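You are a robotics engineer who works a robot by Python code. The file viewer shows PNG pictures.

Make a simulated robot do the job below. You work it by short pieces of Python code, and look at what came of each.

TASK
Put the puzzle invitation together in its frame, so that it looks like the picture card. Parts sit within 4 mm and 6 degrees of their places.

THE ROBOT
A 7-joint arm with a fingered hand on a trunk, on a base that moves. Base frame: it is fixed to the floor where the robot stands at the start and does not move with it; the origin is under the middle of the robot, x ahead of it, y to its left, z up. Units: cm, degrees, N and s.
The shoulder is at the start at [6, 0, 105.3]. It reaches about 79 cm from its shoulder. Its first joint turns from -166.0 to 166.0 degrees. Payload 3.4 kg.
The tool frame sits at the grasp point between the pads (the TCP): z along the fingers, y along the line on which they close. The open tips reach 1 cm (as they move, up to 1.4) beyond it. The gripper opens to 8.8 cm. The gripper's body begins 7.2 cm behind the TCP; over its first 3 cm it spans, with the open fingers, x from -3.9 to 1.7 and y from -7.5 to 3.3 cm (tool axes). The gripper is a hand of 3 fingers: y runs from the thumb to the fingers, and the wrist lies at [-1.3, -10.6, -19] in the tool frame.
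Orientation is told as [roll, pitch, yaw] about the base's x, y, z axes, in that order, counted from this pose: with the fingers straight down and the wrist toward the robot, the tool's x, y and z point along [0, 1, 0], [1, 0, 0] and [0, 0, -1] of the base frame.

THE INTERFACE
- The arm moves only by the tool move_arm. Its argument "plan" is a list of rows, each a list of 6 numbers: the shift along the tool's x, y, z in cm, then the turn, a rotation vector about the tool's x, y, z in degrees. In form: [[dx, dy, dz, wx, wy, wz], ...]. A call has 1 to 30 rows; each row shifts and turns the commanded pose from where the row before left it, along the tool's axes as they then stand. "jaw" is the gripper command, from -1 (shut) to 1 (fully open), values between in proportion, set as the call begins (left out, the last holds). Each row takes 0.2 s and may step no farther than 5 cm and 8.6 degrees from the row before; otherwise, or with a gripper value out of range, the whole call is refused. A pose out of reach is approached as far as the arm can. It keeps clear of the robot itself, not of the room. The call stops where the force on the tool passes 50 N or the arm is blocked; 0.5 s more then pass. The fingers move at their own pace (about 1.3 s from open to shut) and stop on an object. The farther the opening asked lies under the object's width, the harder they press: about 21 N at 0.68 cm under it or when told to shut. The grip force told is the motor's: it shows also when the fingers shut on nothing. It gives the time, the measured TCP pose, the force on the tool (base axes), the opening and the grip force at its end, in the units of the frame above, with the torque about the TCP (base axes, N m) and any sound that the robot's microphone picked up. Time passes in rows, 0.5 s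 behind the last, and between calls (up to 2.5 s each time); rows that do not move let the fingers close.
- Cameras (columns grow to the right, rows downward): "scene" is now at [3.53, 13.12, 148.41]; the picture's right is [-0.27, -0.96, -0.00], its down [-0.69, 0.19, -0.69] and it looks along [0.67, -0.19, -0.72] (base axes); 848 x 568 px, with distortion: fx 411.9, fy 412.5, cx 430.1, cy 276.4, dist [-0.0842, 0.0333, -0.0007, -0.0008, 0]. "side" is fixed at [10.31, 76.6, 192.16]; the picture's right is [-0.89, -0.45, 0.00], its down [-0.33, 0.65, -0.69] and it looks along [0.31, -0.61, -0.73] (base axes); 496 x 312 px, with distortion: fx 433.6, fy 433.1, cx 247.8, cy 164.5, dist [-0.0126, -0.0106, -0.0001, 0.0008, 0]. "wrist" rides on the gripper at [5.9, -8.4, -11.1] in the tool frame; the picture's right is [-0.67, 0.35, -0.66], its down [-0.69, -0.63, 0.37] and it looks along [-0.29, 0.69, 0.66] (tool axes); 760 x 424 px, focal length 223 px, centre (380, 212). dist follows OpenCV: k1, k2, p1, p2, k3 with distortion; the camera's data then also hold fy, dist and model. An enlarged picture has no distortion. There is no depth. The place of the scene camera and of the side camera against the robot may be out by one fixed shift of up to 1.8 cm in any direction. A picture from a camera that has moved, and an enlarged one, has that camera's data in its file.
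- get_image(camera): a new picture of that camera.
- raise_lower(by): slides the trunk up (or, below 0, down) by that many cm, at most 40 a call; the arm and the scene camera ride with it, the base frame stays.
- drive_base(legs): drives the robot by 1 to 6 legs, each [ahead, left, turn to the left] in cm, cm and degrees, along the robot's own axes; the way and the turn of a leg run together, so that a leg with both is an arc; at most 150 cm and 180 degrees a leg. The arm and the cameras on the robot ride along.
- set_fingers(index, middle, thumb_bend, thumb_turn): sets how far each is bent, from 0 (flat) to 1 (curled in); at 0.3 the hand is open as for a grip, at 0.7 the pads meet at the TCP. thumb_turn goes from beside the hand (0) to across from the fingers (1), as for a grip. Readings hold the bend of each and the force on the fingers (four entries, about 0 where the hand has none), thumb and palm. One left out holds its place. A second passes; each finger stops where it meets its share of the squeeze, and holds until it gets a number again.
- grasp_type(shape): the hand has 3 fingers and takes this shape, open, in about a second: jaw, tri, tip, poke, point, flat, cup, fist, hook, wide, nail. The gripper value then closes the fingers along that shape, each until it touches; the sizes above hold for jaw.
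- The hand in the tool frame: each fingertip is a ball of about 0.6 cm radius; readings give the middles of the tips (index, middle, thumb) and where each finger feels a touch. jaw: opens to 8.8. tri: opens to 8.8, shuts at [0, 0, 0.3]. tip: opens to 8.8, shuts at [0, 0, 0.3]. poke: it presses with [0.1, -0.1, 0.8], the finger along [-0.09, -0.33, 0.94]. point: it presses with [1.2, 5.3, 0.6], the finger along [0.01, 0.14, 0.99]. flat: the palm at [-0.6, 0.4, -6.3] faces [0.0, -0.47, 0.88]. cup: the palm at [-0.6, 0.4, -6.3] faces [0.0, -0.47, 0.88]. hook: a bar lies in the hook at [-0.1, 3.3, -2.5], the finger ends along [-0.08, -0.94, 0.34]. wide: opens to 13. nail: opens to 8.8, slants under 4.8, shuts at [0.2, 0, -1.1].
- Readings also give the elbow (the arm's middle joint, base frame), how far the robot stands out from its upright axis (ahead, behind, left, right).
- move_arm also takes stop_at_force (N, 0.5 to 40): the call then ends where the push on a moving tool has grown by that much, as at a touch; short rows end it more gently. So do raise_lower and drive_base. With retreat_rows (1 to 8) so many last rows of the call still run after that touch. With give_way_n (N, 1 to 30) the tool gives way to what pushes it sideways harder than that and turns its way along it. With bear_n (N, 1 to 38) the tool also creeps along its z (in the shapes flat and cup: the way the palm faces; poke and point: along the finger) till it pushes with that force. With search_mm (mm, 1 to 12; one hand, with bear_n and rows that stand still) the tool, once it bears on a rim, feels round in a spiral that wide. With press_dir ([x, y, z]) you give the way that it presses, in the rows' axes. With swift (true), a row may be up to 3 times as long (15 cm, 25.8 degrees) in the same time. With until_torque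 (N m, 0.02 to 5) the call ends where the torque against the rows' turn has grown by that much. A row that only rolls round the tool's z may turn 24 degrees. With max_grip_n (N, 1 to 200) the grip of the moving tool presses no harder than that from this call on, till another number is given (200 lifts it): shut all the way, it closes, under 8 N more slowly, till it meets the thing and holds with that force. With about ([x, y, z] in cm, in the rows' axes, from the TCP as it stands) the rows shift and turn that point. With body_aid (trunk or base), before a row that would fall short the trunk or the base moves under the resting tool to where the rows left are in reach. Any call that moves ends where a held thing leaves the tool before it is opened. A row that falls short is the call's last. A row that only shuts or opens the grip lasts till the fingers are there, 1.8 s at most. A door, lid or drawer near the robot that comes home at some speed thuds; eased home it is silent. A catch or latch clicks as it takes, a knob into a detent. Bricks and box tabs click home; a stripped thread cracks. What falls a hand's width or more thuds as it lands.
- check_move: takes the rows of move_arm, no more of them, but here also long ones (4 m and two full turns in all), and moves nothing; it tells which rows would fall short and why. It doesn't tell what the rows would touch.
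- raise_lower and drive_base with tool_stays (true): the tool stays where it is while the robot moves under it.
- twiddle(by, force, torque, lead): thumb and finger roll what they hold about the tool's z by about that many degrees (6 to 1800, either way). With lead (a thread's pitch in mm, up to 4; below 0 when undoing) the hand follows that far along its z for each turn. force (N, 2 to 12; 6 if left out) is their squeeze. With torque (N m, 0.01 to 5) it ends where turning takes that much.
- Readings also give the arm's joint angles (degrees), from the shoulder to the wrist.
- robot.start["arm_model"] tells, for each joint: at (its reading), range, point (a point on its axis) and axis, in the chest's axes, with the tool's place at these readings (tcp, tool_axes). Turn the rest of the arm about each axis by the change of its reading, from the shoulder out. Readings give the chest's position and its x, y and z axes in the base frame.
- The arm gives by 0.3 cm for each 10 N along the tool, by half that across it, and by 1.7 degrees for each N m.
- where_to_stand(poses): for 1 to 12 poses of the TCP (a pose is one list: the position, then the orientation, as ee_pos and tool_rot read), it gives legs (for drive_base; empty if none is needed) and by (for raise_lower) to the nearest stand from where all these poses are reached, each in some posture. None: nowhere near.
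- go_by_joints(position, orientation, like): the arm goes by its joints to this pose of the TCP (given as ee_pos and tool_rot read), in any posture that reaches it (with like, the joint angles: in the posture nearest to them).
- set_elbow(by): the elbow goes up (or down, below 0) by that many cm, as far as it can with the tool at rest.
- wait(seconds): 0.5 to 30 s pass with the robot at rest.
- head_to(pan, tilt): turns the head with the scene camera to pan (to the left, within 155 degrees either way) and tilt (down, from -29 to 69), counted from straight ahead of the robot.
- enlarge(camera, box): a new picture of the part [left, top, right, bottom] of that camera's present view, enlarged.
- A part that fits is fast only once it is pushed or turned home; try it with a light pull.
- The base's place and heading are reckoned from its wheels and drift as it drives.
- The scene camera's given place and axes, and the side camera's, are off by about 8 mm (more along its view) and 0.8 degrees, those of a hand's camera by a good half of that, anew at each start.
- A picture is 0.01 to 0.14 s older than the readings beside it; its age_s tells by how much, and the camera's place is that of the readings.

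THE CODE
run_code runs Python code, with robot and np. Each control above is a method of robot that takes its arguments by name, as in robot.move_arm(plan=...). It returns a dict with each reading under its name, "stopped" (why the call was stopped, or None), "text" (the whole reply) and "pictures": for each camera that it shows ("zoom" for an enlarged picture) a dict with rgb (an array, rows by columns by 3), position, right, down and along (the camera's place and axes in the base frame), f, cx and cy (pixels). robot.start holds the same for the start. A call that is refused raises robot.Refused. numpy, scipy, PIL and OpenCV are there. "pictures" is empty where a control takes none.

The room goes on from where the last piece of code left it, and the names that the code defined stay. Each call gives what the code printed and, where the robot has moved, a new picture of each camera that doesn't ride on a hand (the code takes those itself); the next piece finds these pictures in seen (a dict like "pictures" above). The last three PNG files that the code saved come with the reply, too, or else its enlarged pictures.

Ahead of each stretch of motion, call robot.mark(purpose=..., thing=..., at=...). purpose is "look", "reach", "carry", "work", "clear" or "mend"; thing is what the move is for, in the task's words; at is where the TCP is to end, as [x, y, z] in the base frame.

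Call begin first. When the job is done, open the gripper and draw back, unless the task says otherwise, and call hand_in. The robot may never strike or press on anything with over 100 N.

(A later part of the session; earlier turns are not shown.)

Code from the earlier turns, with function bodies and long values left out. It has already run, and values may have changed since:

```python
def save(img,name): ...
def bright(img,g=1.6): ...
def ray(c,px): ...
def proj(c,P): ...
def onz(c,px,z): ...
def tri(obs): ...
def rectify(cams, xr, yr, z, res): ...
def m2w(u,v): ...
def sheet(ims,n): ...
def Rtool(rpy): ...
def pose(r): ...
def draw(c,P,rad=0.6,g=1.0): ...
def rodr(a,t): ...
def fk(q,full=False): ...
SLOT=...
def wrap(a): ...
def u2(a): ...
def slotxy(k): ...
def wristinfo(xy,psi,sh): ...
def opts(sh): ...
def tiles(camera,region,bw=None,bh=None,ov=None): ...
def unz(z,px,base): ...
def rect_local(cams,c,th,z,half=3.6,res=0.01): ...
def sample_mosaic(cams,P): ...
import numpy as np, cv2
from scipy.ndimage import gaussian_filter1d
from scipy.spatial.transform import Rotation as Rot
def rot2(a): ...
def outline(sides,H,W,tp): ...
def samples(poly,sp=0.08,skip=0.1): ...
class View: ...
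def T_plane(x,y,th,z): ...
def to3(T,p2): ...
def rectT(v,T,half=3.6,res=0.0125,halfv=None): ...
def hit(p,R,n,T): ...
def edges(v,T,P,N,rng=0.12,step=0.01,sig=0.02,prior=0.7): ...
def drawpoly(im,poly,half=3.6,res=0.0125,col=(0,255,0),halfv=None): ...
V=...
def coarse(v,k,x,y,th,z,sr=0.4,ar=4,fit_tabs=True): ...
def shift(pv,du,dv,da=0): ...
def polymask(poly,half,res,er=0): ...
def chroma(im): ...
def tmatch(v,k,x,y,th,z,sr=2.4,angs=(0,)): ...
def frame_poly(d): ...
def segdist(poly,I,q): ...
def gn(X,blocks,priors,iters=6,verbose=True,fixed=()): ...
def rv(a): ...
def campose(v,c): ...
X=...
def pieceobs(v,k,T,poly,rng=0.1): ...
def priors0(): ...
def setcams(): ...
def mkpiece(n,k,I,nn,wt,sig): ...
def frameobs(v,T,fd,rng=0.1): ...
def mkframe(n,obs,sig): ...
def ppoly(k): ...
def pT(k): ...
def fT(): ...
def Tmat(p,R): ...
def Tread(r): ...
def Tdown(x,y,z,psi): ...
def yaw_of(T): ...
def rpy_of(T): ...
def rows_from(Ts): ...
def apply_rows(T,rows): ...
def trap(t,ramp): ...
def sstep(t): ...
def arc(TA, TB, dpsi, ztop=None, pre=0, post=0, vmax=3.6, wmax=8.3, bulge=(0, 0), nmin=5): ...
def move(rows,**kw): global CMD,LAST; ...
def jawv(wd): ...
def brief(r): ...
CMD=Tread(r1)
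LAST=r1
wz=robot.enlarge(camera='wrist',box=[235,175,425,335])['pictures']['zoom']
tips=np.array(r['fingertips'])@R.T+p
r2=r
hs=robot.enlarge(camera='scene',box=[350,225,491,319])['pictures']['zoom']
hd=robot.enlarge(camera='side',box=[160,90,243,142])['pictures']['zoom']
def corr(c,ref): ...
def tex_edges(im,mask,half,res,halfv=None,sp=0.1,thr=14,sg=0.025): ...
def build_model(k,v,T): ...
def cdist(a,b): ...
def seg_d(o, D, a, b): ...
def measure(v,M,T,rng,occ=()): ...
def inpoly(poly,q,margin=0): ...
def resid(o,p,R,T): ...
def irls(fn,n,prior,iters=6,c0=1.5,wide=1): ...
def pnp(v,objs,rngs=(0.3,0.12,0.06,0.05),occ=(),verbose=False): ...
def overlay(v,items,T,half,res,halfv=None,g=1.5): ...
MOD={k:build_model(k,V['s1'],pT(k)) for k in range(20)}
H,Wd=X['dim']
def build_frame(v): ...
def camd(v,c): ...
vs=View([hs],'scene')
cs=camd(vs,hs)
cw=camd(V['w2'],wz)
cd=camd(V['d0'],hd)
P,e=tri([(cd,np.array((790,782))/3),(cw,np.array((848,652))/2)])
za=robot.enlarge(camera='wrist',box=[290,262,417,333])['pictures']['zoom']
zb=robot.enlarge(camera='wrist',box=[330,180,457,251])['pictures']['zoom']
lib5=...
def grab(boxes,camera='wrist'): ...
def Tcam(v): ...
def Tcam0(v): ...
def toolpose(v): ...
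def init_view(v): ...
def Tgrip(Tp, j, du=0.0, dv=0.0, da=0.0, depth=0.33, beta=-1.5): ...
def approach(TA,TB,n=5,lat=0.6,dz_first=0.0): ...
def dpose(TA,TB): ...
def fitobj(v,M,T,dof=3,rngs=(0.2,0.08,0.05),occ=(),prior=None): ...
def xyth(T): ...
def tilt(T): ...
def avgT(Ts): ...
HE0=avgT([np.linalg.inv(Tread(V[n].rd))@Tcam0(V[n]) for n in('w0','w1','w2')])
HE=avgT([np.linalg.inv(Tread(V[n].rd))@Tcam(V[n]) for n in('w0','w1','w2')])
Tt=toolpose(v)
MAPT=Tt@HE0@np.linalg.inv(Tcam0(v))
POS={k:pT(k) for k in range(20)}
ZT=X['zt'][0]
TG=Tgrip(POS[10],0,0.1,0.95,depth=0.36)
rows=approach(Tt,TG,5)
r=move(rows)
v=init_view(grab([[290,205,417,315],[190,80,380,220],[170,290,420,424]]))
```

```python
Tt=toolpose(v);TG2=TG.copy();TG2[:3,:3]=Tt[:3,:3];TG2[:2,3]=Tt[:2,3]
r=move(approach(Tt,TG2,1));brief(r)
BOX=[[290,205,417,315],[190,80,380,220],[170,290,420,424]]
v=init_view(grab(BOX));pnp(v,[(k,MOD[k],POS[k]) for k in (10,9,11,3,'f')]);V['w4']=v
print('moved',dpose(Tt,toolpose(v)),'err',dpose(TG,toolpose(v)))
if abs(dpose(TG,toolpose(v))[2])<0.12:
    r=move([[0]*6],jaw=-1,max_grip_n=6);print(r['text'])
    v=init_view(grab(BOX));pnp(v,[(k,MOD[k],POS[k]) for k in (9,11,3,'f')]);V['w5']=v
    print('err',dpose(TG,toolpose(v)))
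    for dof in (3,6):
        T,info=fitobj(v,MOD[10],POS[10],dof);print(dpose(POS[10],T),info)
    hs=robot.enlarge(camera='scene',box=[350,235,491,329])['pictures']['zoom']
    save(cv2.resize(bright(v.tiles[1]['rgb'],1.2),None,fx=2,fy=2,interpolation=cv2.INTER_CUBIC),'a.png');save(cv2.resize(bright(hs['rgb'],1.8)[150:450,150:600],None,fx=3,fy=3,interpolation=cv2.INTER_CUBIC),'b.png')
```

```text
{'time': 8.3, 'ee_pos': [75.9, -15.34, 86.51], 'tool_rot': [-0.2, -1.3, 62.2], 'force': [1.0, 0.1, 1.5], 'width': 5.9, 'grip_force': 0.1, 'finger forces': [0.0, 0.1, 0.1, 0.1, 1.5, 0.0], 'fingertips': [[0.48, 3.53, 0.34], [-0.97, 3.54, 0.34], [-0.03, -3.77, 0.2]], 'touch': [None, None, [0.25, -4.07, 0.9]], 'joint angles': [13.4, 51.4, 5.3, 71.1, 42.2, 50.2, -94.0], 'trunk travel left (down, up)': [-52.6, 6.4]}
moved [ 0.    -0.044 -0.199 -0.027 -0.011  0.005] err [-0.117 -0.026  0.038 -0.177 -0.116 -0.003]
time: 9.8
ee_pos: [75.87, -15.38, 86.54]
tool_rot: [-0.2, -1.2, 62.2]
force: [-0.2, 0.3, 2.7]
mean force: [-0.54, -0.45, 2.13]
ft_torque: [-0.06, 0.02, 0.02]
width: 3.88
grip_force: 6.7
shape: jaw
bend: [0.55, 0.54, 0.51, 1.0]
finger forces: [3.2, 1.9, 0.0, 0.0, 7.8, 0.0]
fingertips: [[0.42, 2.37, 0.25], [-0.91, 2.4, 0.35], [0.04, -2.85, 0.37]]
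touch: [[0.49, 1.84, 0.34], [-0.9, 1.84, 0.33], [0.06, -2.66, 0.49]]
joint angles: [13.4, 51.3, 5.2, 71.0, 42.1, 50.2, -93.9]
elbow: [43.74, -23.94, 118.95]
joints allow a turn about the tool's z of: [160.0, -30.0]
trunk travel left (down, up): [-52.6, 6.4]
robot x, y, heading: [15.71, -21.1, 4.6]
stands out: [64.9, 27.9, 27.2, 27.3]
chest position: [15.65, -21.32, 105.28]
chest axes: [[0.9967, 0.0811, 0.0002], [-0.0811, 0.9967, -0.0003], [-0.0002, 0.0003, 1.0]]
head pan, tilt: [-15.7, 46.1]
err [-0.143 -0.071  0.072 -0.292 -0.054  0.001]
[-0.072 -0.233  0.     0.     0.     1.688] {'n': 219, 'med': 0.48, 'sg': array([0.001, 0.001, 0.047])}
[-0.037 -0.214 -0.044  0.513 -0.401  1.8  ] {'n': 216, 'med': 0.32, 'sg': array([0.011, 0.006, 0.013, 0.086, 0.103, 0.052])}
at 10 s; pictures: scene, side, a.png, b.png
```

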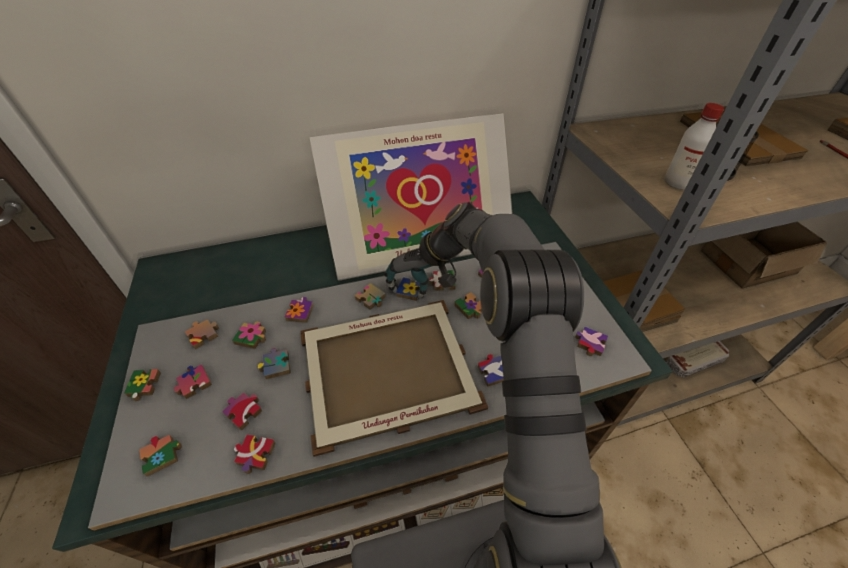

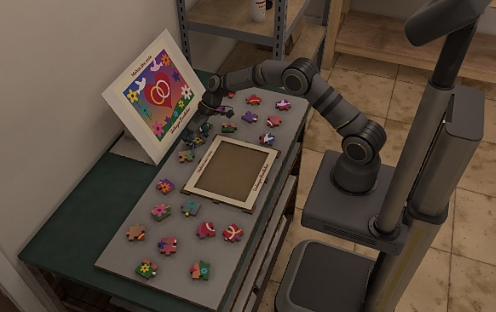

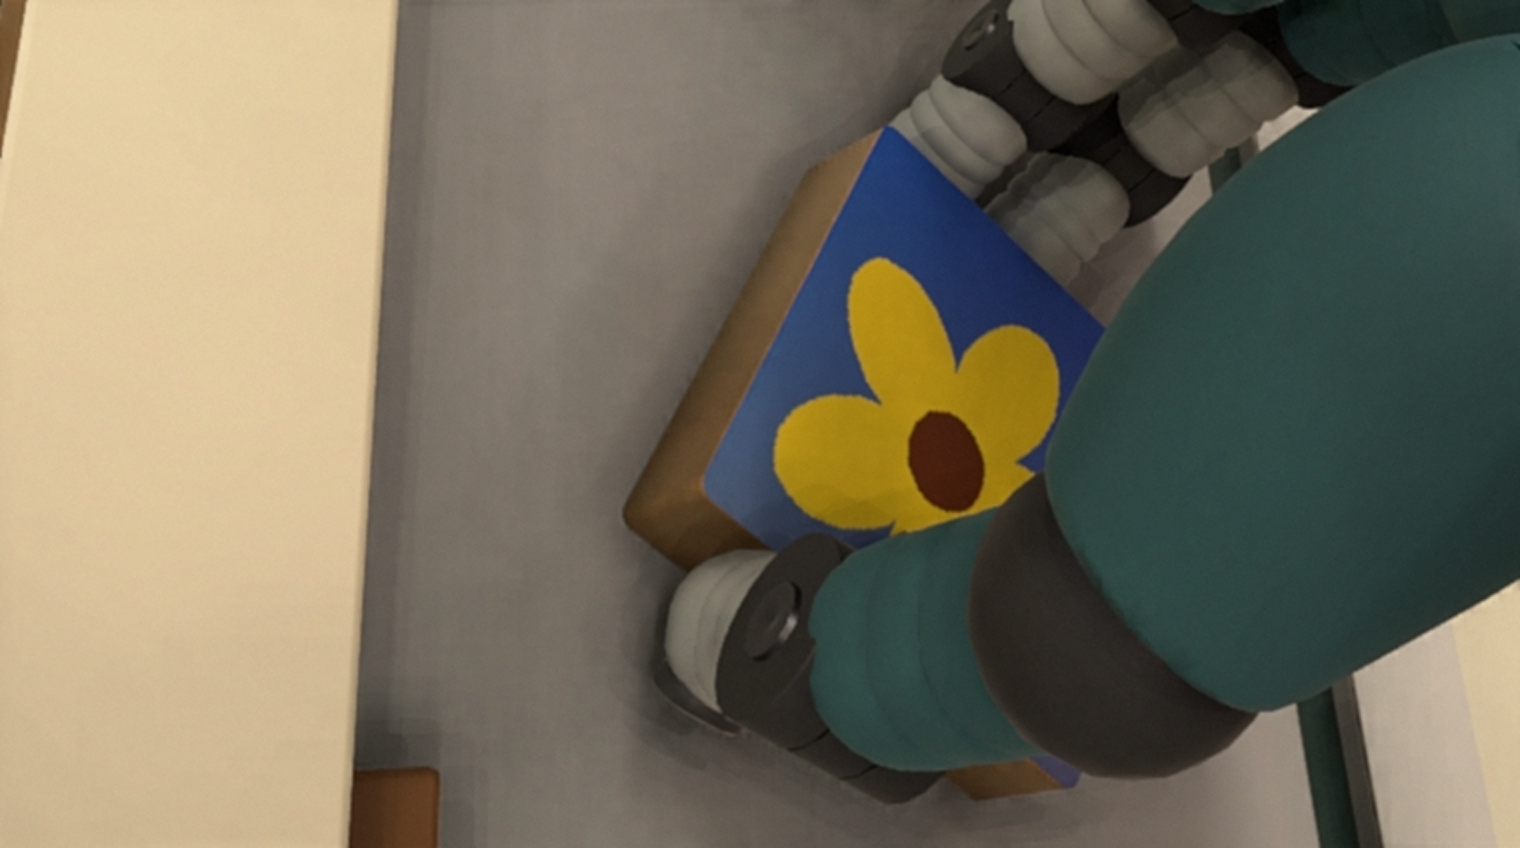

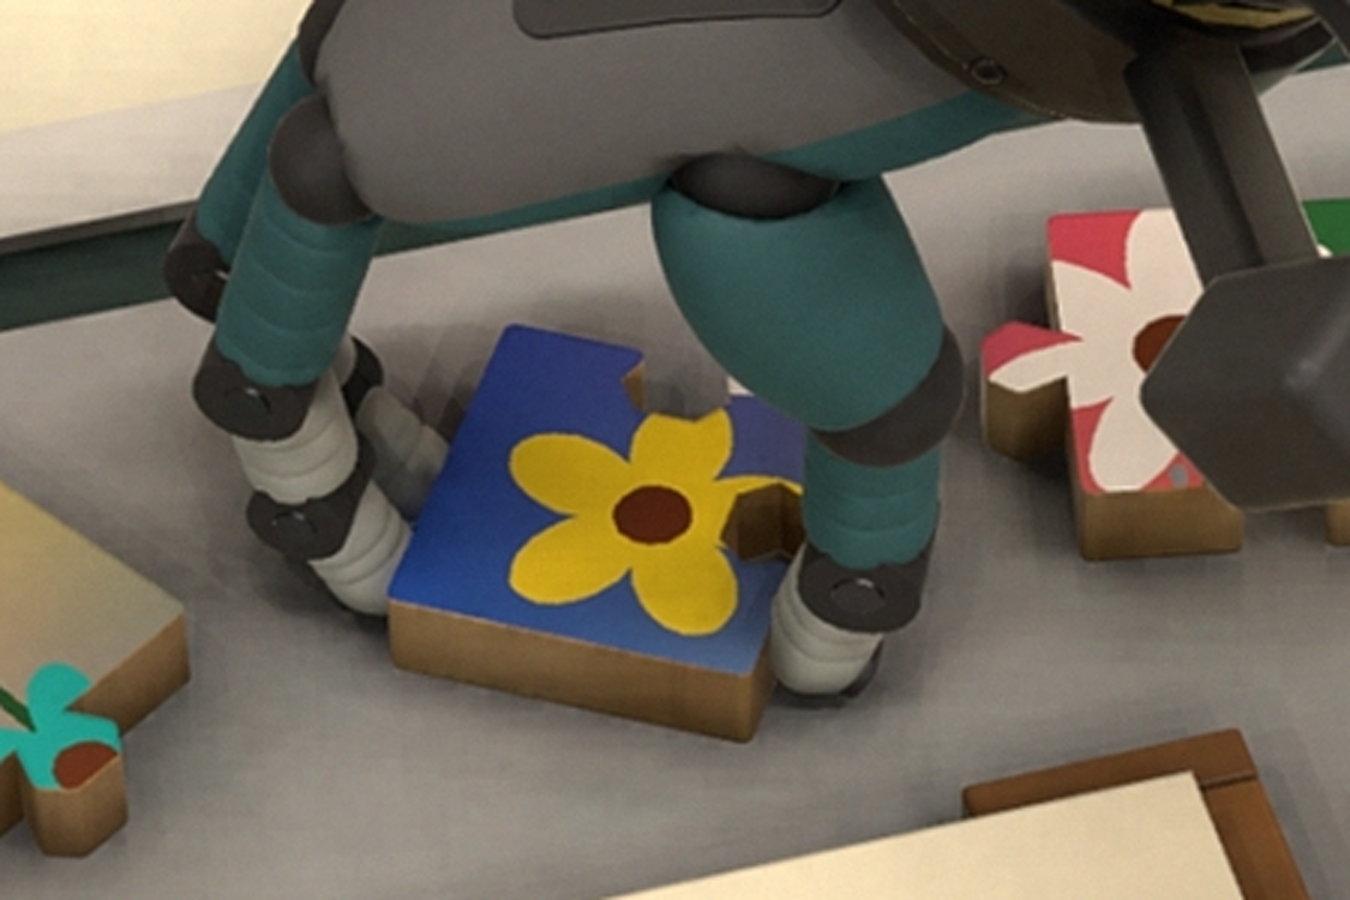

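```python
def wallprofile(v,T,a,b,zr=(-1.5,0.2),n=170):
    s=np.linspace(0,1,60);base=to3(T,np.array(a)+(np.array(b)-np.array(a))*s[:,None]);zs=np.linspace(zr[1],zr[0],n+1)
    P=base[None]+zs[:,None,None]*T[:3,2];C,_=v.sample(P);prof=C.mean(1);D=np.linalg.norm(gaussian_filter1d(prof,1.2,axis=0,order=1),axis=1)
    pk=[(round(zs[i],2),round(float(D[i]),1)) for i in range(1,n) if D[i]>D[i-1] and D[i]>=D[i+1] and D[i]>0.8]
    return cv2.resize(bright(C,1.6),(240,510),interpolation=cv2.INTER_CUBIC),pk
ims=[];h2,w2_=H/2,Wd/2;Hi,Wi,Ho,Wo=X['fd']
for v_,T,a,b in [(V['w3'],POS[10],(-1.8,w2_),(1.8,w2_)),(V['w3'],POS[9],(h2,0.9),(h2,2)),(V['w1'],POS[17],(h2,-2),(h2,2)),(V['s1'],POS[17],(h2,-2),(h2,2)),(V['s1'],POS['f'],(Hi/2,-8),(Hi/2,8)),(V['w0'],POS['f'],(Hi/2,-8),(Hi/2,8)),(V['s1'],POS['f'],(-Ho/2,2),(-Ho/2,8))]:
    im,pk=wallprofile(v_,T,a,b);ims.append(im);print(pk)
save(np.hstack(ims),'a.png')
T4=toolpose(V['w4']);print('nail contact in map',T4[:3,:3]@[0.25,-4.07,0.9]+T4[:3,3]-[0,0,ZT])
T5=toolpose(V['w5']);Tp,_=fitobj(V['w5'],MOD[10],POS[10],3)
for q in LAST['fingertips']+LAST['touch']:
    print((np.linalg.inv(Tp)@T5@np.r_[q,1])[:3])
```

```text
[(np.float64(0.04), 6.3), (np.float64(-1.17), 3.1)]
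[(np.float64(-0.03), 5.0), (np.float64(-0.65), 0.9), (np.float64(-0.82), 0.9), (np.float64(-0.88), 0.8), (np.float64(-1.1), 2.5), (np.float64(-1.18), 8.6)]
[(np.float64(0.01), 5.7), (np.float64(-0.06), 4.6), (np.float64(-1.08), 0.8), (np.float64(-1.19), 5.4)]
[(np.float64(0.0), 4.0), (np.float64(-0.09), 3.2), (np.float64(-1.06), 0.8), (np.float64(-1.21), 4.1)]
[(np.float64(0.11), 2.4), (np.float64(0.0), 18.3), (np.float64(-0.6), 1.6), (np.float64(-0.69), 3.2)]
[(np.float64(0.11), 1.1), (np.float64(-0.01), 18.3), (np.float64(-0.6), 1.7), (np.float64(-0.69), 4.2)]
[(np.float64(0.15), 1.9), (np.float64(0.01), 14.4), (np.float64(-0.6), 0.9), (np.float64(-0.71), 2.8), (np.float64(-1.14), 3.6), (np.float64(-1.39), 0.8)]
nail contact in map [ 74.104 -18.471  -1.041]
[ 2.629  1.43  -0.207]
[ 2.622  0.1   -0.302]
[-2.596  1.203 -0.441]
[ 2.103  1.516 -0.308]
[ 2.062  0.126 -0.294]
[-2.403  1.217 -0.556]
at 10 s; pictures: a.png
```

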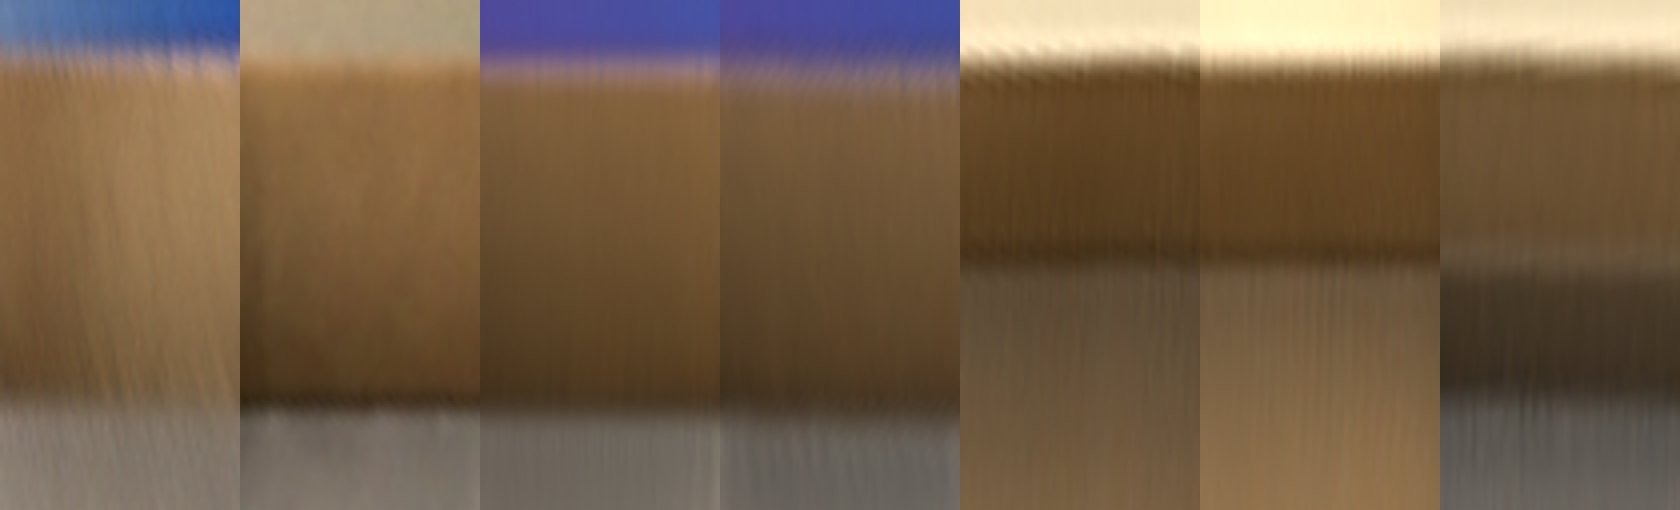

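```python
HE[2,3]=-11.76
def Tgrip(Tp,j,du=0.0,dv=0.0,da=0.0,depth=0.2,beta=0):
    psi=np.degrees(np.arctan2(Tp[1,0],Tp[0,0]))+90*j
    xy=Tp[:2,3]+u2(psi)*du+u2(psi+90)*dv
    return Tdown(xy[0],xy[1],Tp[2,3]+0.35-depth,psi+da)@Tmat([0,0,0],rv([beta,0,0]))
POS[10]=Tp
Tt=toolpose(V['w5']);TG=Tdown(Tt[0,3],Tt[1,3],ZT+0.15,yaw_of(Tt));print(dpose(Tt,TG))
robot.mark(purpose='mend',thing='puzzle piece with the yellow flower (grip was too low)',at=[float(x) for x in CMD[:3,3]+[0,0,0.3]])
r=move([[0]*6]+approach(Tt,TG,2,lat=1),jaw=jawv(5.1));brief(r)
v=init_view(grab(BOX));pnp(v,[(k,MOD[k],POS[k]) for k in (9,11,3,'f')]);V['w6']=v
print('moved',dpose(Tt,toolpose(v)),'err',dpose(TG,toolpose(v)))
T,info=fitobj(v,MOD[10],POS[10],3);print(dpose(POS[10],T),info);POS[10]=T
T,info=fitobj(v,MOD[10],POS[10],6);print(dpose(POS[10],T),info)
save(bright(v.tiles[1]['rgb'],1.2),'a.png')
```

```text
[ 0.     0.     0.318 -1.037  0.75   0.002]
{'time': 11.8, 'ee_pos': [75.85, -15.37, 86.75], 'tool_rot': [0.1, -0.3, 62.3], 'force': [0.5, 0.3, 0.0], 'width': 5.16, 'grip_force': 0.1, 'finger forces': [0.1, 0.0, 0.0, 0.0, 0.0, 0.0], 'fingertips': [[0.57, 3.06, 0.3], [-0.89, 3.24, 0.42], [0.06, -3.21, 0.28]], 'joint angles': [12.4, 51.1, 4.3, 70.3, 41.0, 51.0, -92.0], 'trunk travel left (down, up)': [-52.6, 6.4]}
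moved [-0.033  0.052  0.255 -0.864  0.788 -0.006] err [-0.033  0.052 -0.063  0.172  0.038 -0.01 ]
[0.049 0.144 0.    0.    0.    0.19 ] {'n': 228, 'med': 0.36, 'sg': array([0.001, 0.001, 0.046])}
[ 0.029  0.016 -0.038  0.338 -0.159  0.055] {'n': 228, 'med': 0.26, 'sg': array([0.01 , 0.006, 0.013, 0.085, 0.105, 0.052])}
at 12 s; pictures: scene, side, a.png
```

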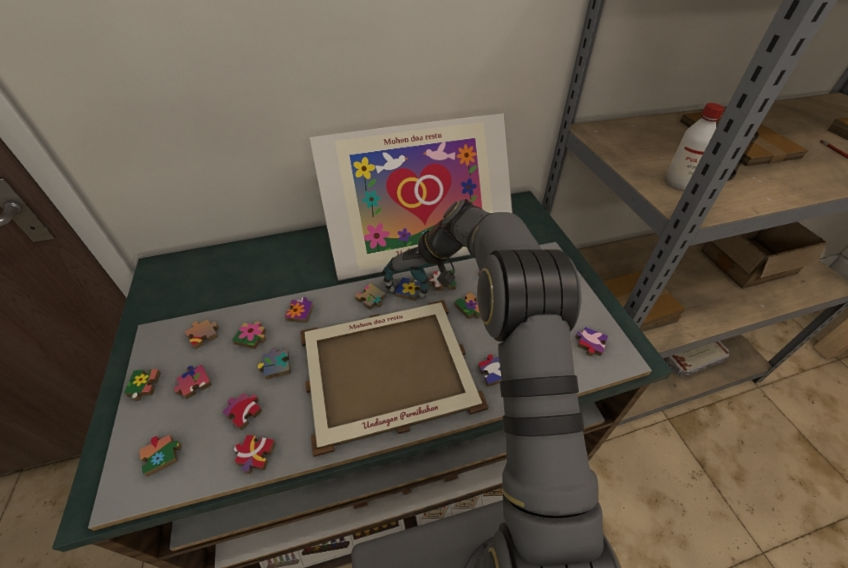

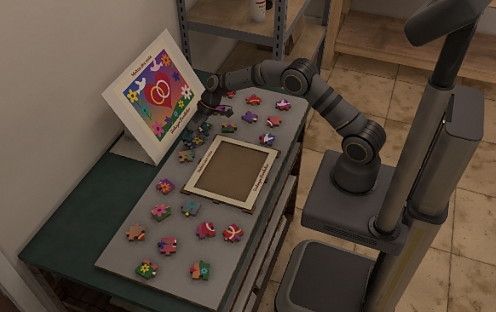

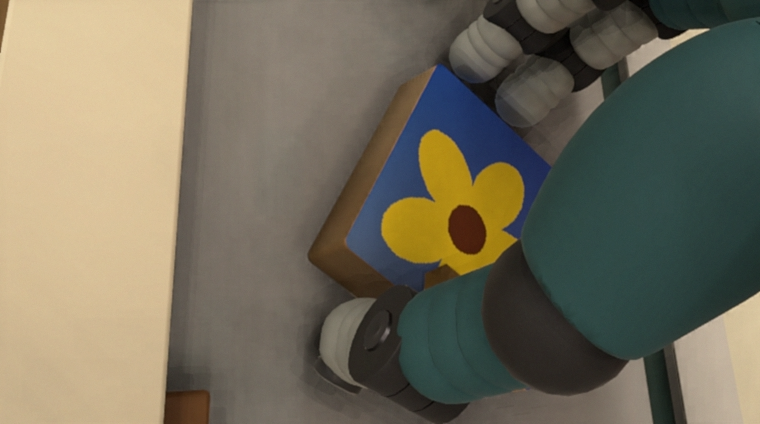

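```python
def rebias(v,M,T):
    o=measure(v,M,T,0.05);r=resid(o,v.p,v.R,T);ok=np.abs(r)<2.5;i=o['i'][ok]
    M2={a:(b[i].copy() if a in('P','N','out','ci','co') else b) for a,b in M.items()}
    M2['P']=hit(v.p,v.R,o['nn'][ok],T);M2['ci']=v.sample(to3(T,M2['P']-M2['N']*0.09))[0];M2['co']=v.sample(to3(T,M2['P']+M2['N']*0.09))[0]
    return M2
MH=rebias(v,MOD[10],POS[10])
robot.mark(purpose='reach',thing='puzzle piece with the yellow flower (top left corner)',at=[float(x) for x in CMD[:3,3]])
r=move([[0]*6],jaw=-1,max_grip_n=6);brief(r)
v=init_view(grab(BOX));pnp(v,[(k,MOD[k],POS[k]) for k in (9,11,3,'f')]);V['w7']=v
print('err',dpose(TG,toolpose(v)))
for dof in (3,6):
    T,info=fitobj(v,MH,POS[10],dof);print(dpose(POS[10],T),info)
T7=toolpose(v)
for q in LAST['fingertips']+LAST['touch']:
    if q: print((np.linalg.inv(T)@T7@np.r_[q,1])[:3])
INH=np.linalg.inv(T7)@T
hs=robot.enlarge(camera='scene',box=[350,235,491,329])['pictures']['zoom']
save(bright(v.tiles[1]['rgb'],1.2),'a.png');save(cv2.resize(bright(hs['rgb'],1.8)[150:450,150:600],None,fx=3,fy=3,interpolation=cv2.INTER_CUBIC),'b.png')
```

```text
{'time': 13.0, 'ee_pos': [75.86, -15.36, 86.75], 'tool_rot': [0.1, -0.3, 62.3], 'force': [0.7, 0.0, 0.3], 'width': 3.9, 'grip_force': 5.5, 'finger forces': [3.4, 2.3, 0.0, 0.0, 5.7, 0.1], 'fingertips': [[0.48, 2.51, 0.33], [-0.81, 2.45, 0.34], [-0.07, -2.66, 0.24]], 'touch': [[0.52, 2.01, 0.22], [-0.91, 2.1, 0.35], [0.0, -2.33, 0.33]], 'joint angles': [12.4, 51.1, 4.4, 70.3, 41.0, 51.0, -92.0], 'trunk travel left (down, up)': [-52.6, 6.4]}
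err [-0.023  0.059 -0.06   0.164  0.022 -0.02 ]
[ 0.022  0.023  0.     0.     0.    -1.034] {'n': 188, 'med': 0.21, 'sg': array([0.001, 0.001, 0.048])}
[ 0.014  0.019  0.008  0.213  0.111 -1.004] {'n': 189, 'med': 0.12, 'sg': array([0.012, 0.007, 0.015, 0.096, 0.115, 0.053])}
[ 2.616  1.555 -0.253]
[ 2.536  0.266 -0.26 ]
[-2.562  1.085 -0.161]
[ 2.117  1.603 -0.143]
[ 2.185  0.171 -0.27 ]
[-2.231  1.15  -0.251]
at 13 s; pictures: scene, side, a.png, b.png
```

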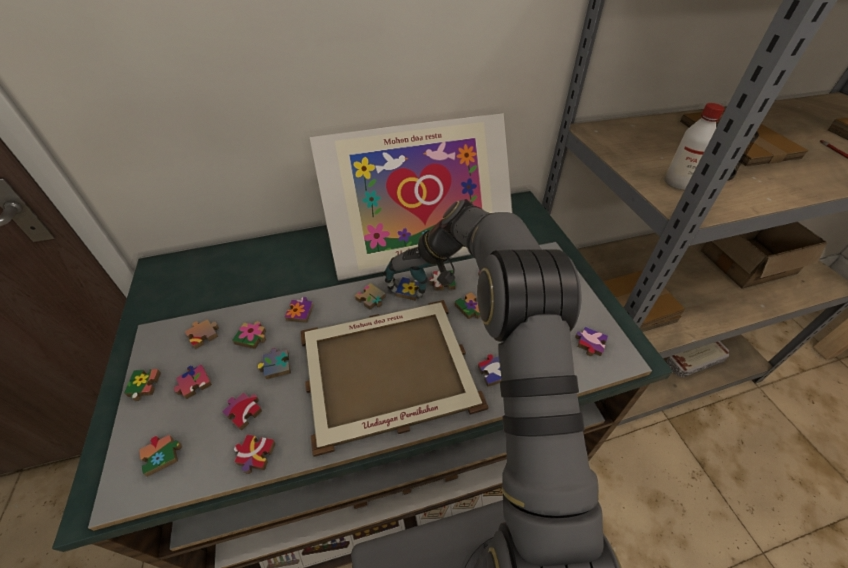

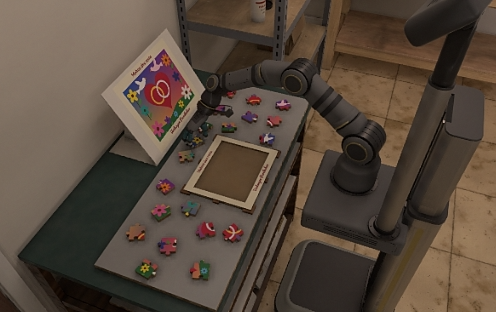

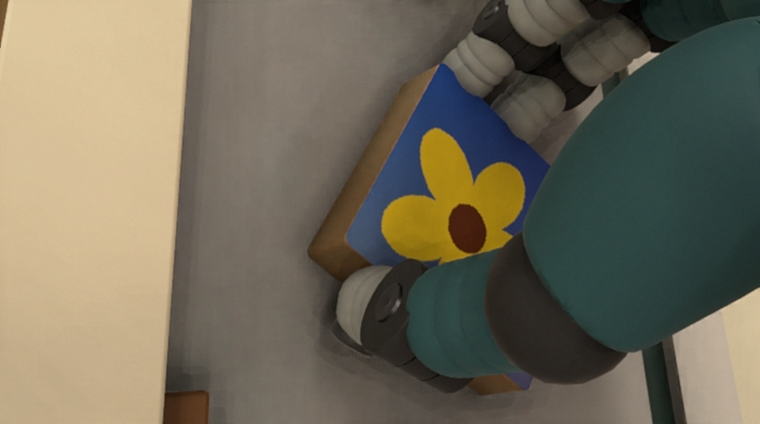

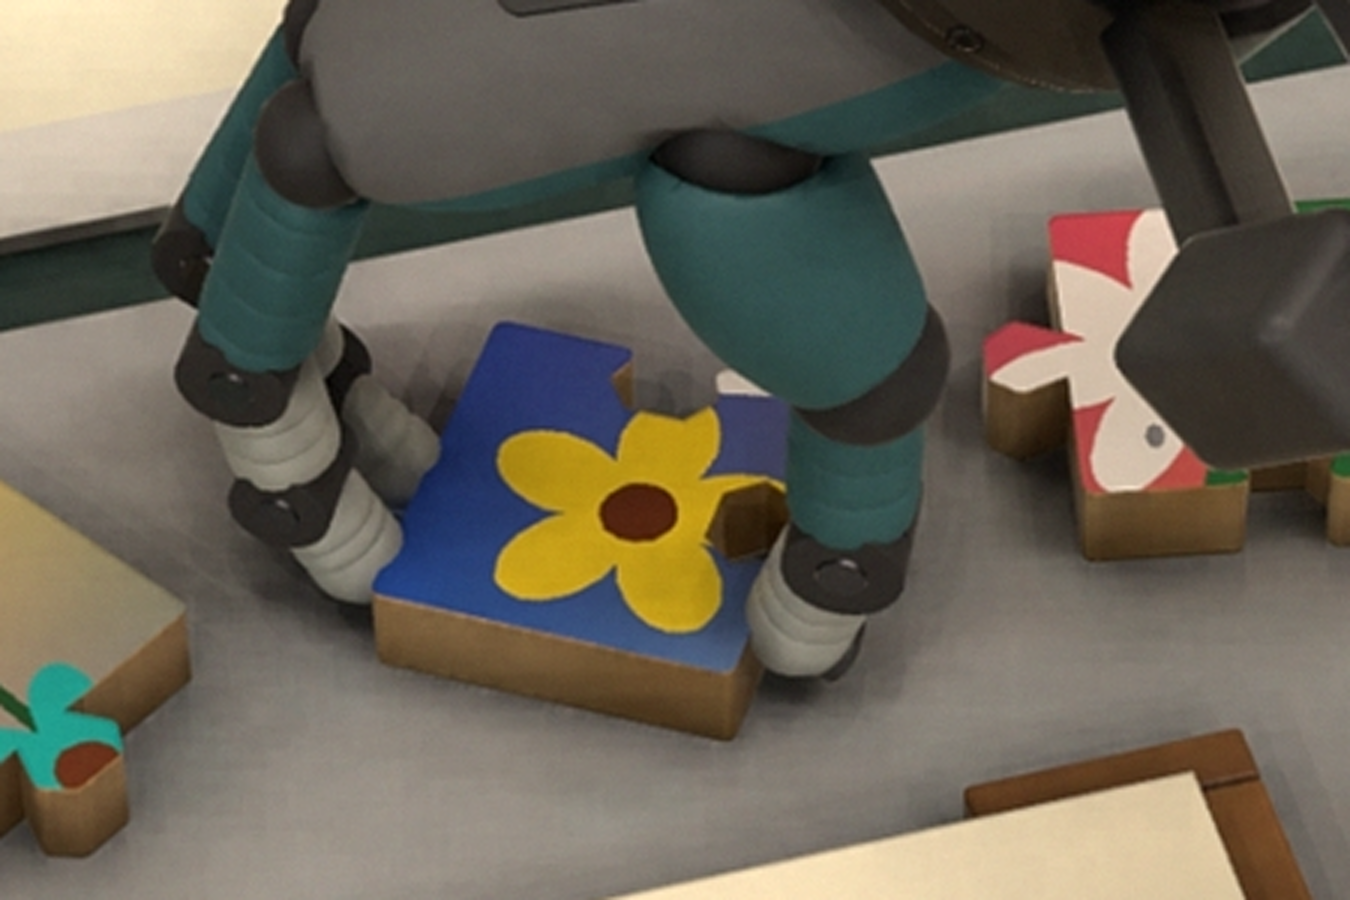

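```python
GAP=0.047
def slotT(k,dz=0.0):
    r_,c_=SLOT[k];Hi,Wi=X['fd'][:2]
    return POS['f']@T_plane((1.5-r_)*(Hi-GAP)/4,(2-c_)*(Wi-GAP)/5,0,0.5+dz)
def cmd_xyz(Tt,TB): return [float(x) for x in (CMD@np.linalg.inv(Tt)@TB)[:3,3]]
k=10;Tt=toolpose(v);TB=slotT(k,1.15)@np.linalg.inv(INH)
rows=arc(Tt,TB,wrap(yaw_of(TB)-yaw_of(Tt)),ztop=ZT+3.2,pre=1,post=2)+[[0]*6]
print(len(rows),robot.check_move(plan=rows)['text'])
robot.mark(purpose='carry',thing='puzzle piece with the yellow flower (top left corner)',at=cmd_xyz(Tt,slotT(k,0.4)@np.linalg.inv(INH)))
r=move(rows);brief(r)
v=init_view(grab([[290,205,417,315],[230,120,420,260],[150,230,340,424]]))
T_=TB@HE;v.p=T_[:3,3].copy();v.R=T_[:3,:3].copy()
REST=[j for j in range(20) if j!=k]
pnp(v,[(j,MOD[j],POS[j]) for j in REST+['f']],(0.45,0.3,0.12,0.06,0.05),occ=[(TB@INH,MOD[k]['poly'])],verbose=True);V['w8']=v
print('err',dpose(TB,toolpose(v)))
T,info=fitobj(v,MH,toolpose(v)@INH,6);print('slip',dpose(toolpose(v)@INH,T),info,'to slot',dpose(slotT(k),T))
save(v.tiles[0]['rgb'],'a.png');save(bright(v.tiles[1]['rgb'],1.2),'b.png')
```

```text
14 every row is in reach
fingertips at the last pose, as now bent (base frame): [[66.9, 2.2, 88.1], [67.1, 0.8, 88.0], [61.8, 1.3, 88.1]]
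{'time': 16.0, 'ee_pos': [64.5, 1.58, 88.42], 'tool_rot': [-0.2, 0.0, 4.8], 'force': [-0.5, 0.1, 0.3], 'width': 3.9, 'grip_force': 5.7, 'finger forces': [3.3, 2.4, 0.0, 0.0, 5.8, 0.0], 'fingertips': [[0.64, 2.5, 0.27], [-0.92, 2.48, 0.31], [-0.07, -2.66, 0.24]], 'touch': [[0.44, 2.14, 0.28], [-0.87, 2.1, 0.39], [-0.04, -2.34, 0.28]], 'joint angles': [-69.3, 35.7, -49.4, 110.5, 31.4, 13.3, 4.6], 'trunk travel left (down, up)': [-52.6, 6.4]}
pnp {1: (15, 0.44), 2: (177, 0.78), 3: (451, 0.45), 5: (488, 0.33), 6: (91, 0.32), 14: (40, 0.53), 'f': (289, 0.4)} sg [0.002 0.002 0.002 0.006 0.007 0.004] last [-0. -0. -0.  0. -0.  0.]
err [ 0.033  0.062  0.021 -0.02  -0.004 -0.011]
slip [-0.007 -0.011 -0.029  0.174  0.152  0.382] {'n': 179, 'med': 0.22, 'sg': array([0.012, 0.007, 0.015, 0.111, 0.1  , 0.055])} to slot [0.026 0.051 1.142 0.154 0.148 0.371]
at 16 s; pictures: scene, side, a.png, b.png
```

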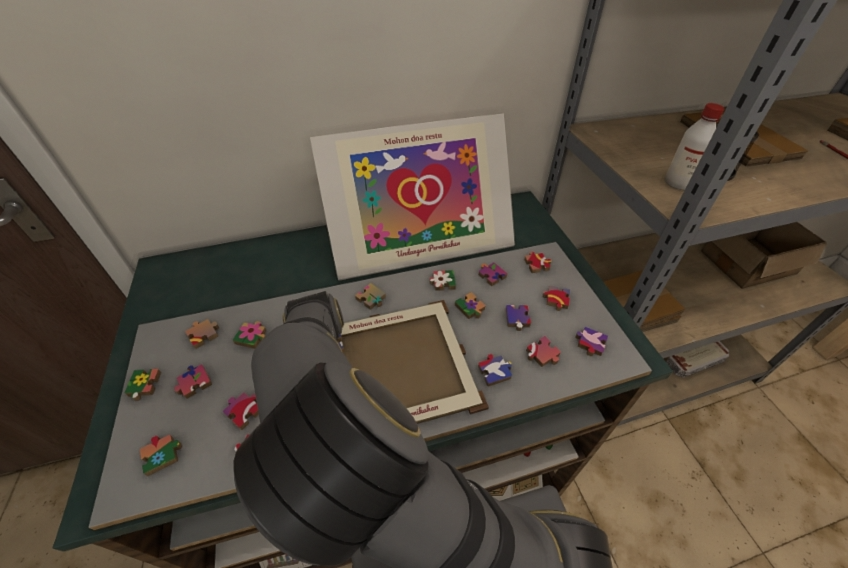

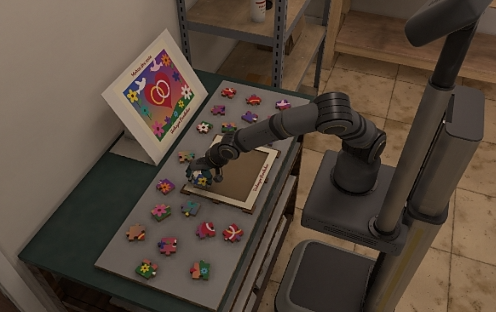

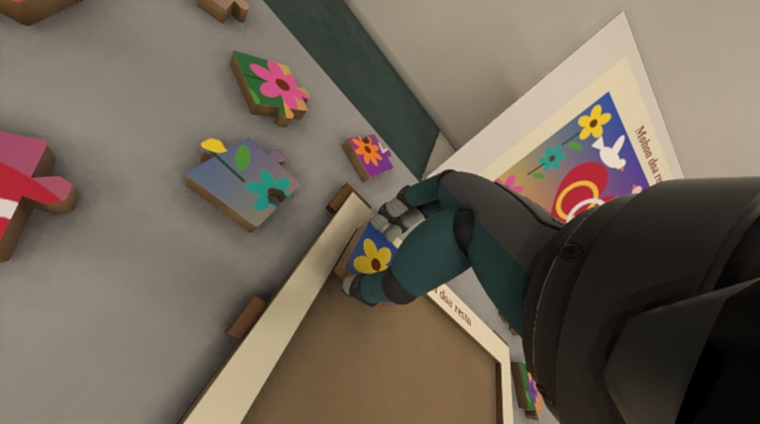

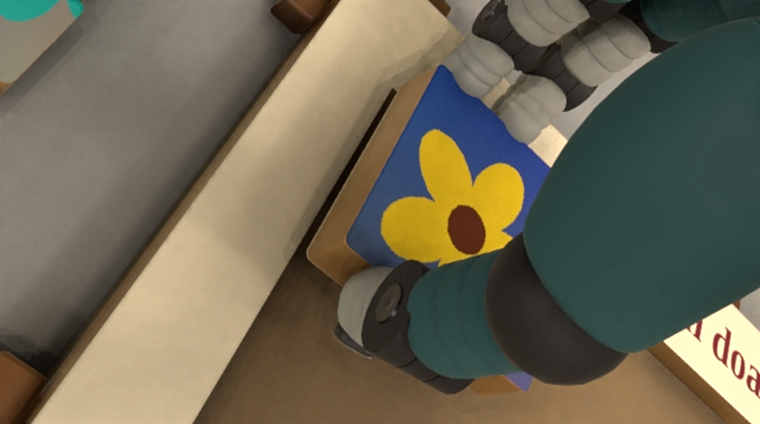

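```python
PB=[[290,205,417,315],[230,120,420,260],[150,230,340,424]]
def look_held(k,Tguess,INH,MH,boxes=PB,rngs=(0.2,0.1,0.06,0.05),verbose=False):
    v=grab(boxes);T_=Tguess@HE;v.p=T_[:3,3].copy();v.R=T_[:3,:3].copy()
    pnp(v,[(j,MOD[j],POS[j]) for j in POS if j!=k],rngs,occ=[(Tguess@INH,MOD[k]['poly'])],verbose=verbose)
    Tt=toolpose(v);T0_=Tt@INH
    T,info=fitobj(v,MH,T0_,6,prior=[0.3,0.3,0.3,3,3,3])
    return v,Tt,T,info
def planar_fix(T,Tgoal):
    # world motion that takes the held piece T to Tgoal in x,y,z and yaw (tilt untouched); judged at the piece's underside
    b=lambda A:A[:3,3]-1.2*A[:3,2]
    R=rv([0,0,wrap(xyth(Tgoal)[2]-xyth(T)[2])]);return Tmat(b(Tgoal)-R@b(T),R)
Tt=toolpose(v);goal=slotT(k,0.8)@T_plane(-0.015,-0.015,0,0)
TB=planar_fix(T,goal)@Tt
r=move(approach(Tt,TB,2,lat=1));brief(r)
v,Tt,T,info=look_held(k,TB,INH,MH);print('tool err',dpose(TB,Tt),'piece vs goal',dpose(goal,T),info)
e=dpose(goal,T)
if np.abs(e[:2]).max()<0.04 and abs(e[5])<0.4:
    goal=slotT(k,0.45)@T_plane(-0.015,-0.015,0,0);TB=planar_fix(T,goal)@Tt
    r=move(approach(Tt,TB,2,lat=0.5),stop_at_force=2);brief(r)
    v,Tt,T,info=look_held(k,TB,INH,MH);print('tool err',dpose(TB,Tt),'piece vs goal',dpose(goal,T),info)
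save(bright(v.tiles[1]['rgb'],1.2),'b.png')
```

```text
{'time': 16.7, 'ee_pos': [64.49, 1.56, 88.07], 'tool_rot': [-0.1, 0.0, 4.6], 'force': [-0.8, -0.5, -0.5], 'width': 3.9, 'grip_force': 6.1, 'finger forces': [3.3, 2.3, 0.0, 0.0, 5.7, 0.0], 'fingertips': [[0.64, 2.5, 0.27], [-0.92, 2.48, 0.31], [-0.07, -2.66, 0.24]], 'touch': [[0.52, 2.08, 0.26], [-0.86, 2.06, 0.28], [-0.05, -2.33, 0.29]], 'joint angles': [-69.2, 36.1, -49.2, 110.8, 31.7, 12.8, 4.9], 'trunk travel left (down, up)': [-52.6, 6.4]}
tool err [-0.051 -0.023 -0.039 -0.053 -0.003  0.087] piece vs goal [-0.046 -0.027 -0.039  0.08   0.124  0.065] {'n': 177, 'med': 0.2, 'sg': array([0.012, 0.007, 0.015, 0.112, 0.1  , 0.057])}
at 17 s; pictures: scene, side, b.png
```

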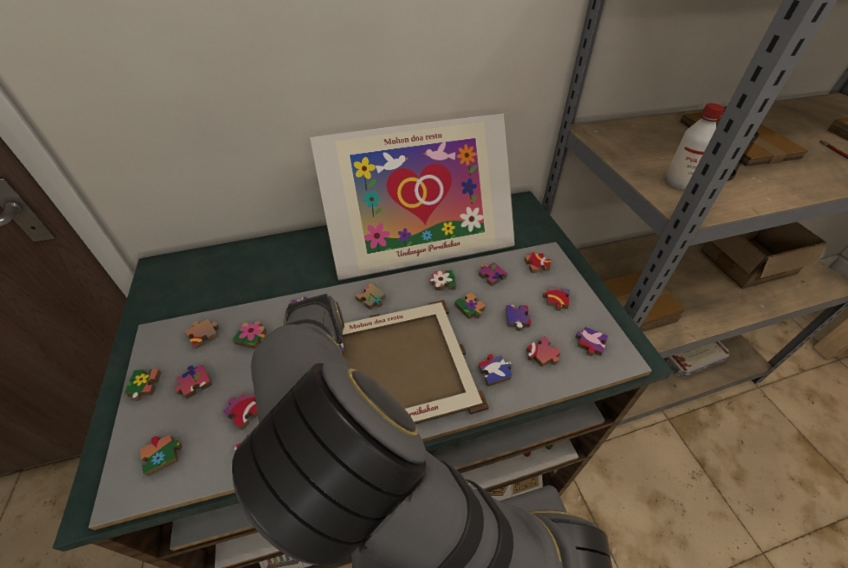

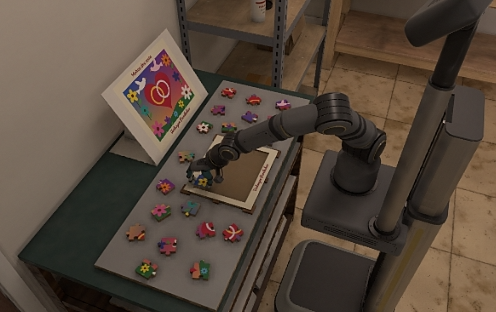

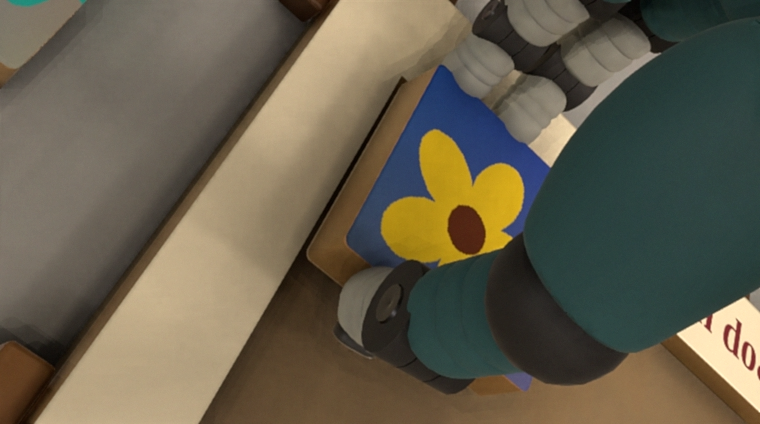

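```python
goal=slotT(k,0.45)@T_plane(-0.025,-0.02,0,0);TB=planar_fix(T,goal)@Tt;print('cmd',dpose(Tt,TB))
r=move(approach(Tt,TB,2,lat=0.5),stop_at_force=2);brief(r)
v,Tt,T,info=look_held(k,TB,INH,MH);print('tool err',dpose(TB,Tt),'piece vs goal',dpose(goal,T),info)
save(bright(v.tiles[1]['rgb'],1.2),'b.png')
```

```text
cmd [ 0.041  0.019 -0.311  0.     0.    -0.065]
{'time': 17.5, 'ee_pos': [64.36, 1.55, 87.79], 'tool_rot': [-0.1, 0.0, 4.5], 'force': [0.3, -0.3, -0.9], 'width': 3.9, 'grip_force': 6.2, 'finger forces': [3.8, 2.2, 0.1, 0.1, 6.1, 0.0], 'fingertips': [[0.5, 2.44, 0.29], [-0.92, 2.48, 0.31], [-0.07, -2.66, 0.24]], 'touch': [[0.52, 2.11, 0.26], [-0.87, 2.16, 0.38], [0.0, -2.28, 0.34]], 'joint angles': [-68.9, 36.4, -48.7, 110.8, 31.9, 12.4, 5.0], 'trunk travel left (down, up)': [-52.6, 6.4]}
tool err [-0.036 -0.019  0.044 -0.021 -0.023 -0.106] piece vs goal [-0.058 -0.026  0.042  0.36  -0.064 -0.892] {'n': 168, 'med': 0.17, 'sg': array([0.013, 0.007, 0.015, 0.121, 0.102, 0.058])}
at 17 s; pictures: scene, side, b.png
```

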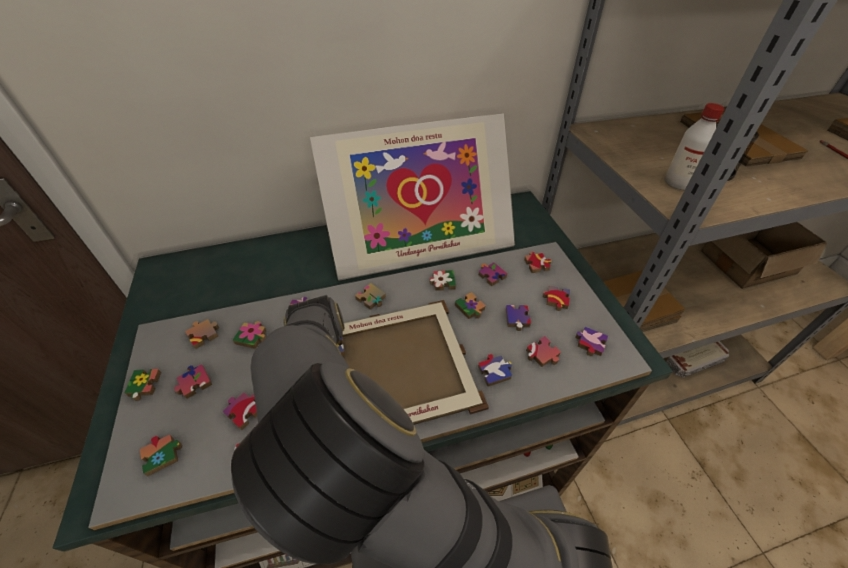

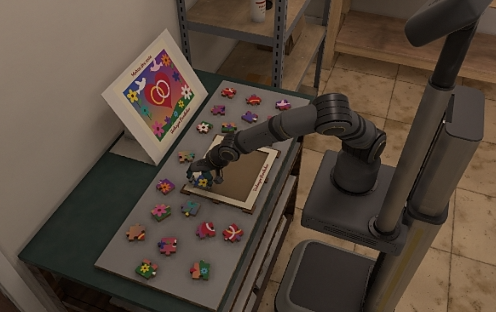

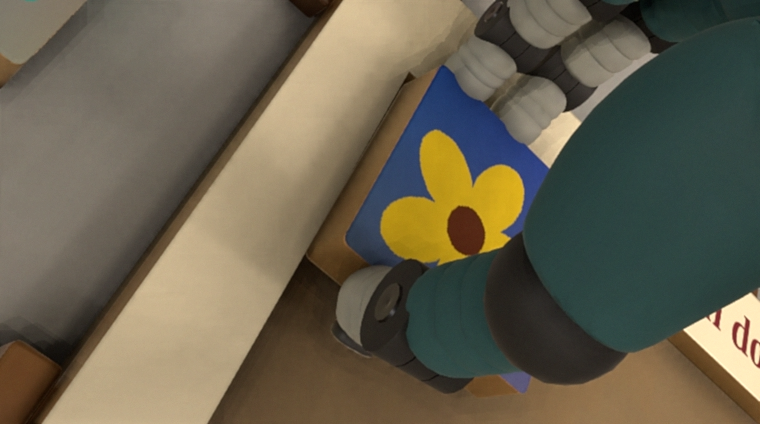

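```python
goal=slotT(k,0.49)@T_plane(0.03,0.03,0,0);TB=planar_fix(T,goal)@Tt;print('cmd',dpose(Tt,TB))
r=move(approach(Tt,TB,1));brief(r)
v,Tt,T,info=look_held(k,TB,INH,MH);print('tool err',dpose(TB,Tt),'piece vs slot',dpose(slotT(k),T),info)
save(bright(v.tiles[1]['rgb'],1.2),'b.png')
```

```text
cmd [ 0.089  0.074 -0.002 -0.    -0.     0.892]
{'time': 18.0, 'ee_pos': [64.53, 1.71, 87.7], 'tool_rot': [-0.3, 0.0, 5.2], 'force': [0.4, 1.2, 0.0], 'width': 3.9, 'grip_force': 5.8, 'finger forces': [4.0, 2.2, 0.0, 0.1, 6.1, 0.1], 'fingertips': [[0.5, 2.44, 0.29], [-0.92, 2.48, 0.31], [-0.07, -2.66, 0.24]], 'touch': [[0.47, 2.17, 0.4], [-0.82, 2.09, 0.26], [-0.04, -2.31, 0.33]], 'joint angles': [-67.7, 36.0, -47.5, 110.7, 31.7, 12.0, 3.8], 'trunk travel left (down, up)': [-52.6, 6.4]}
tool err [-0.013 -0.023 -0.07  -0.03  -0.023 -0.182] piece vs slot [ 0.002  0.004  0.424  0.324 -0.087 -0.324] {'n': 170, 'med': 0.18, 'sg': array([0.013, 0.007, 0.016, 0.117, 0.102, 0.058])}
at 18 s; pictures: scene, side, b.png
```

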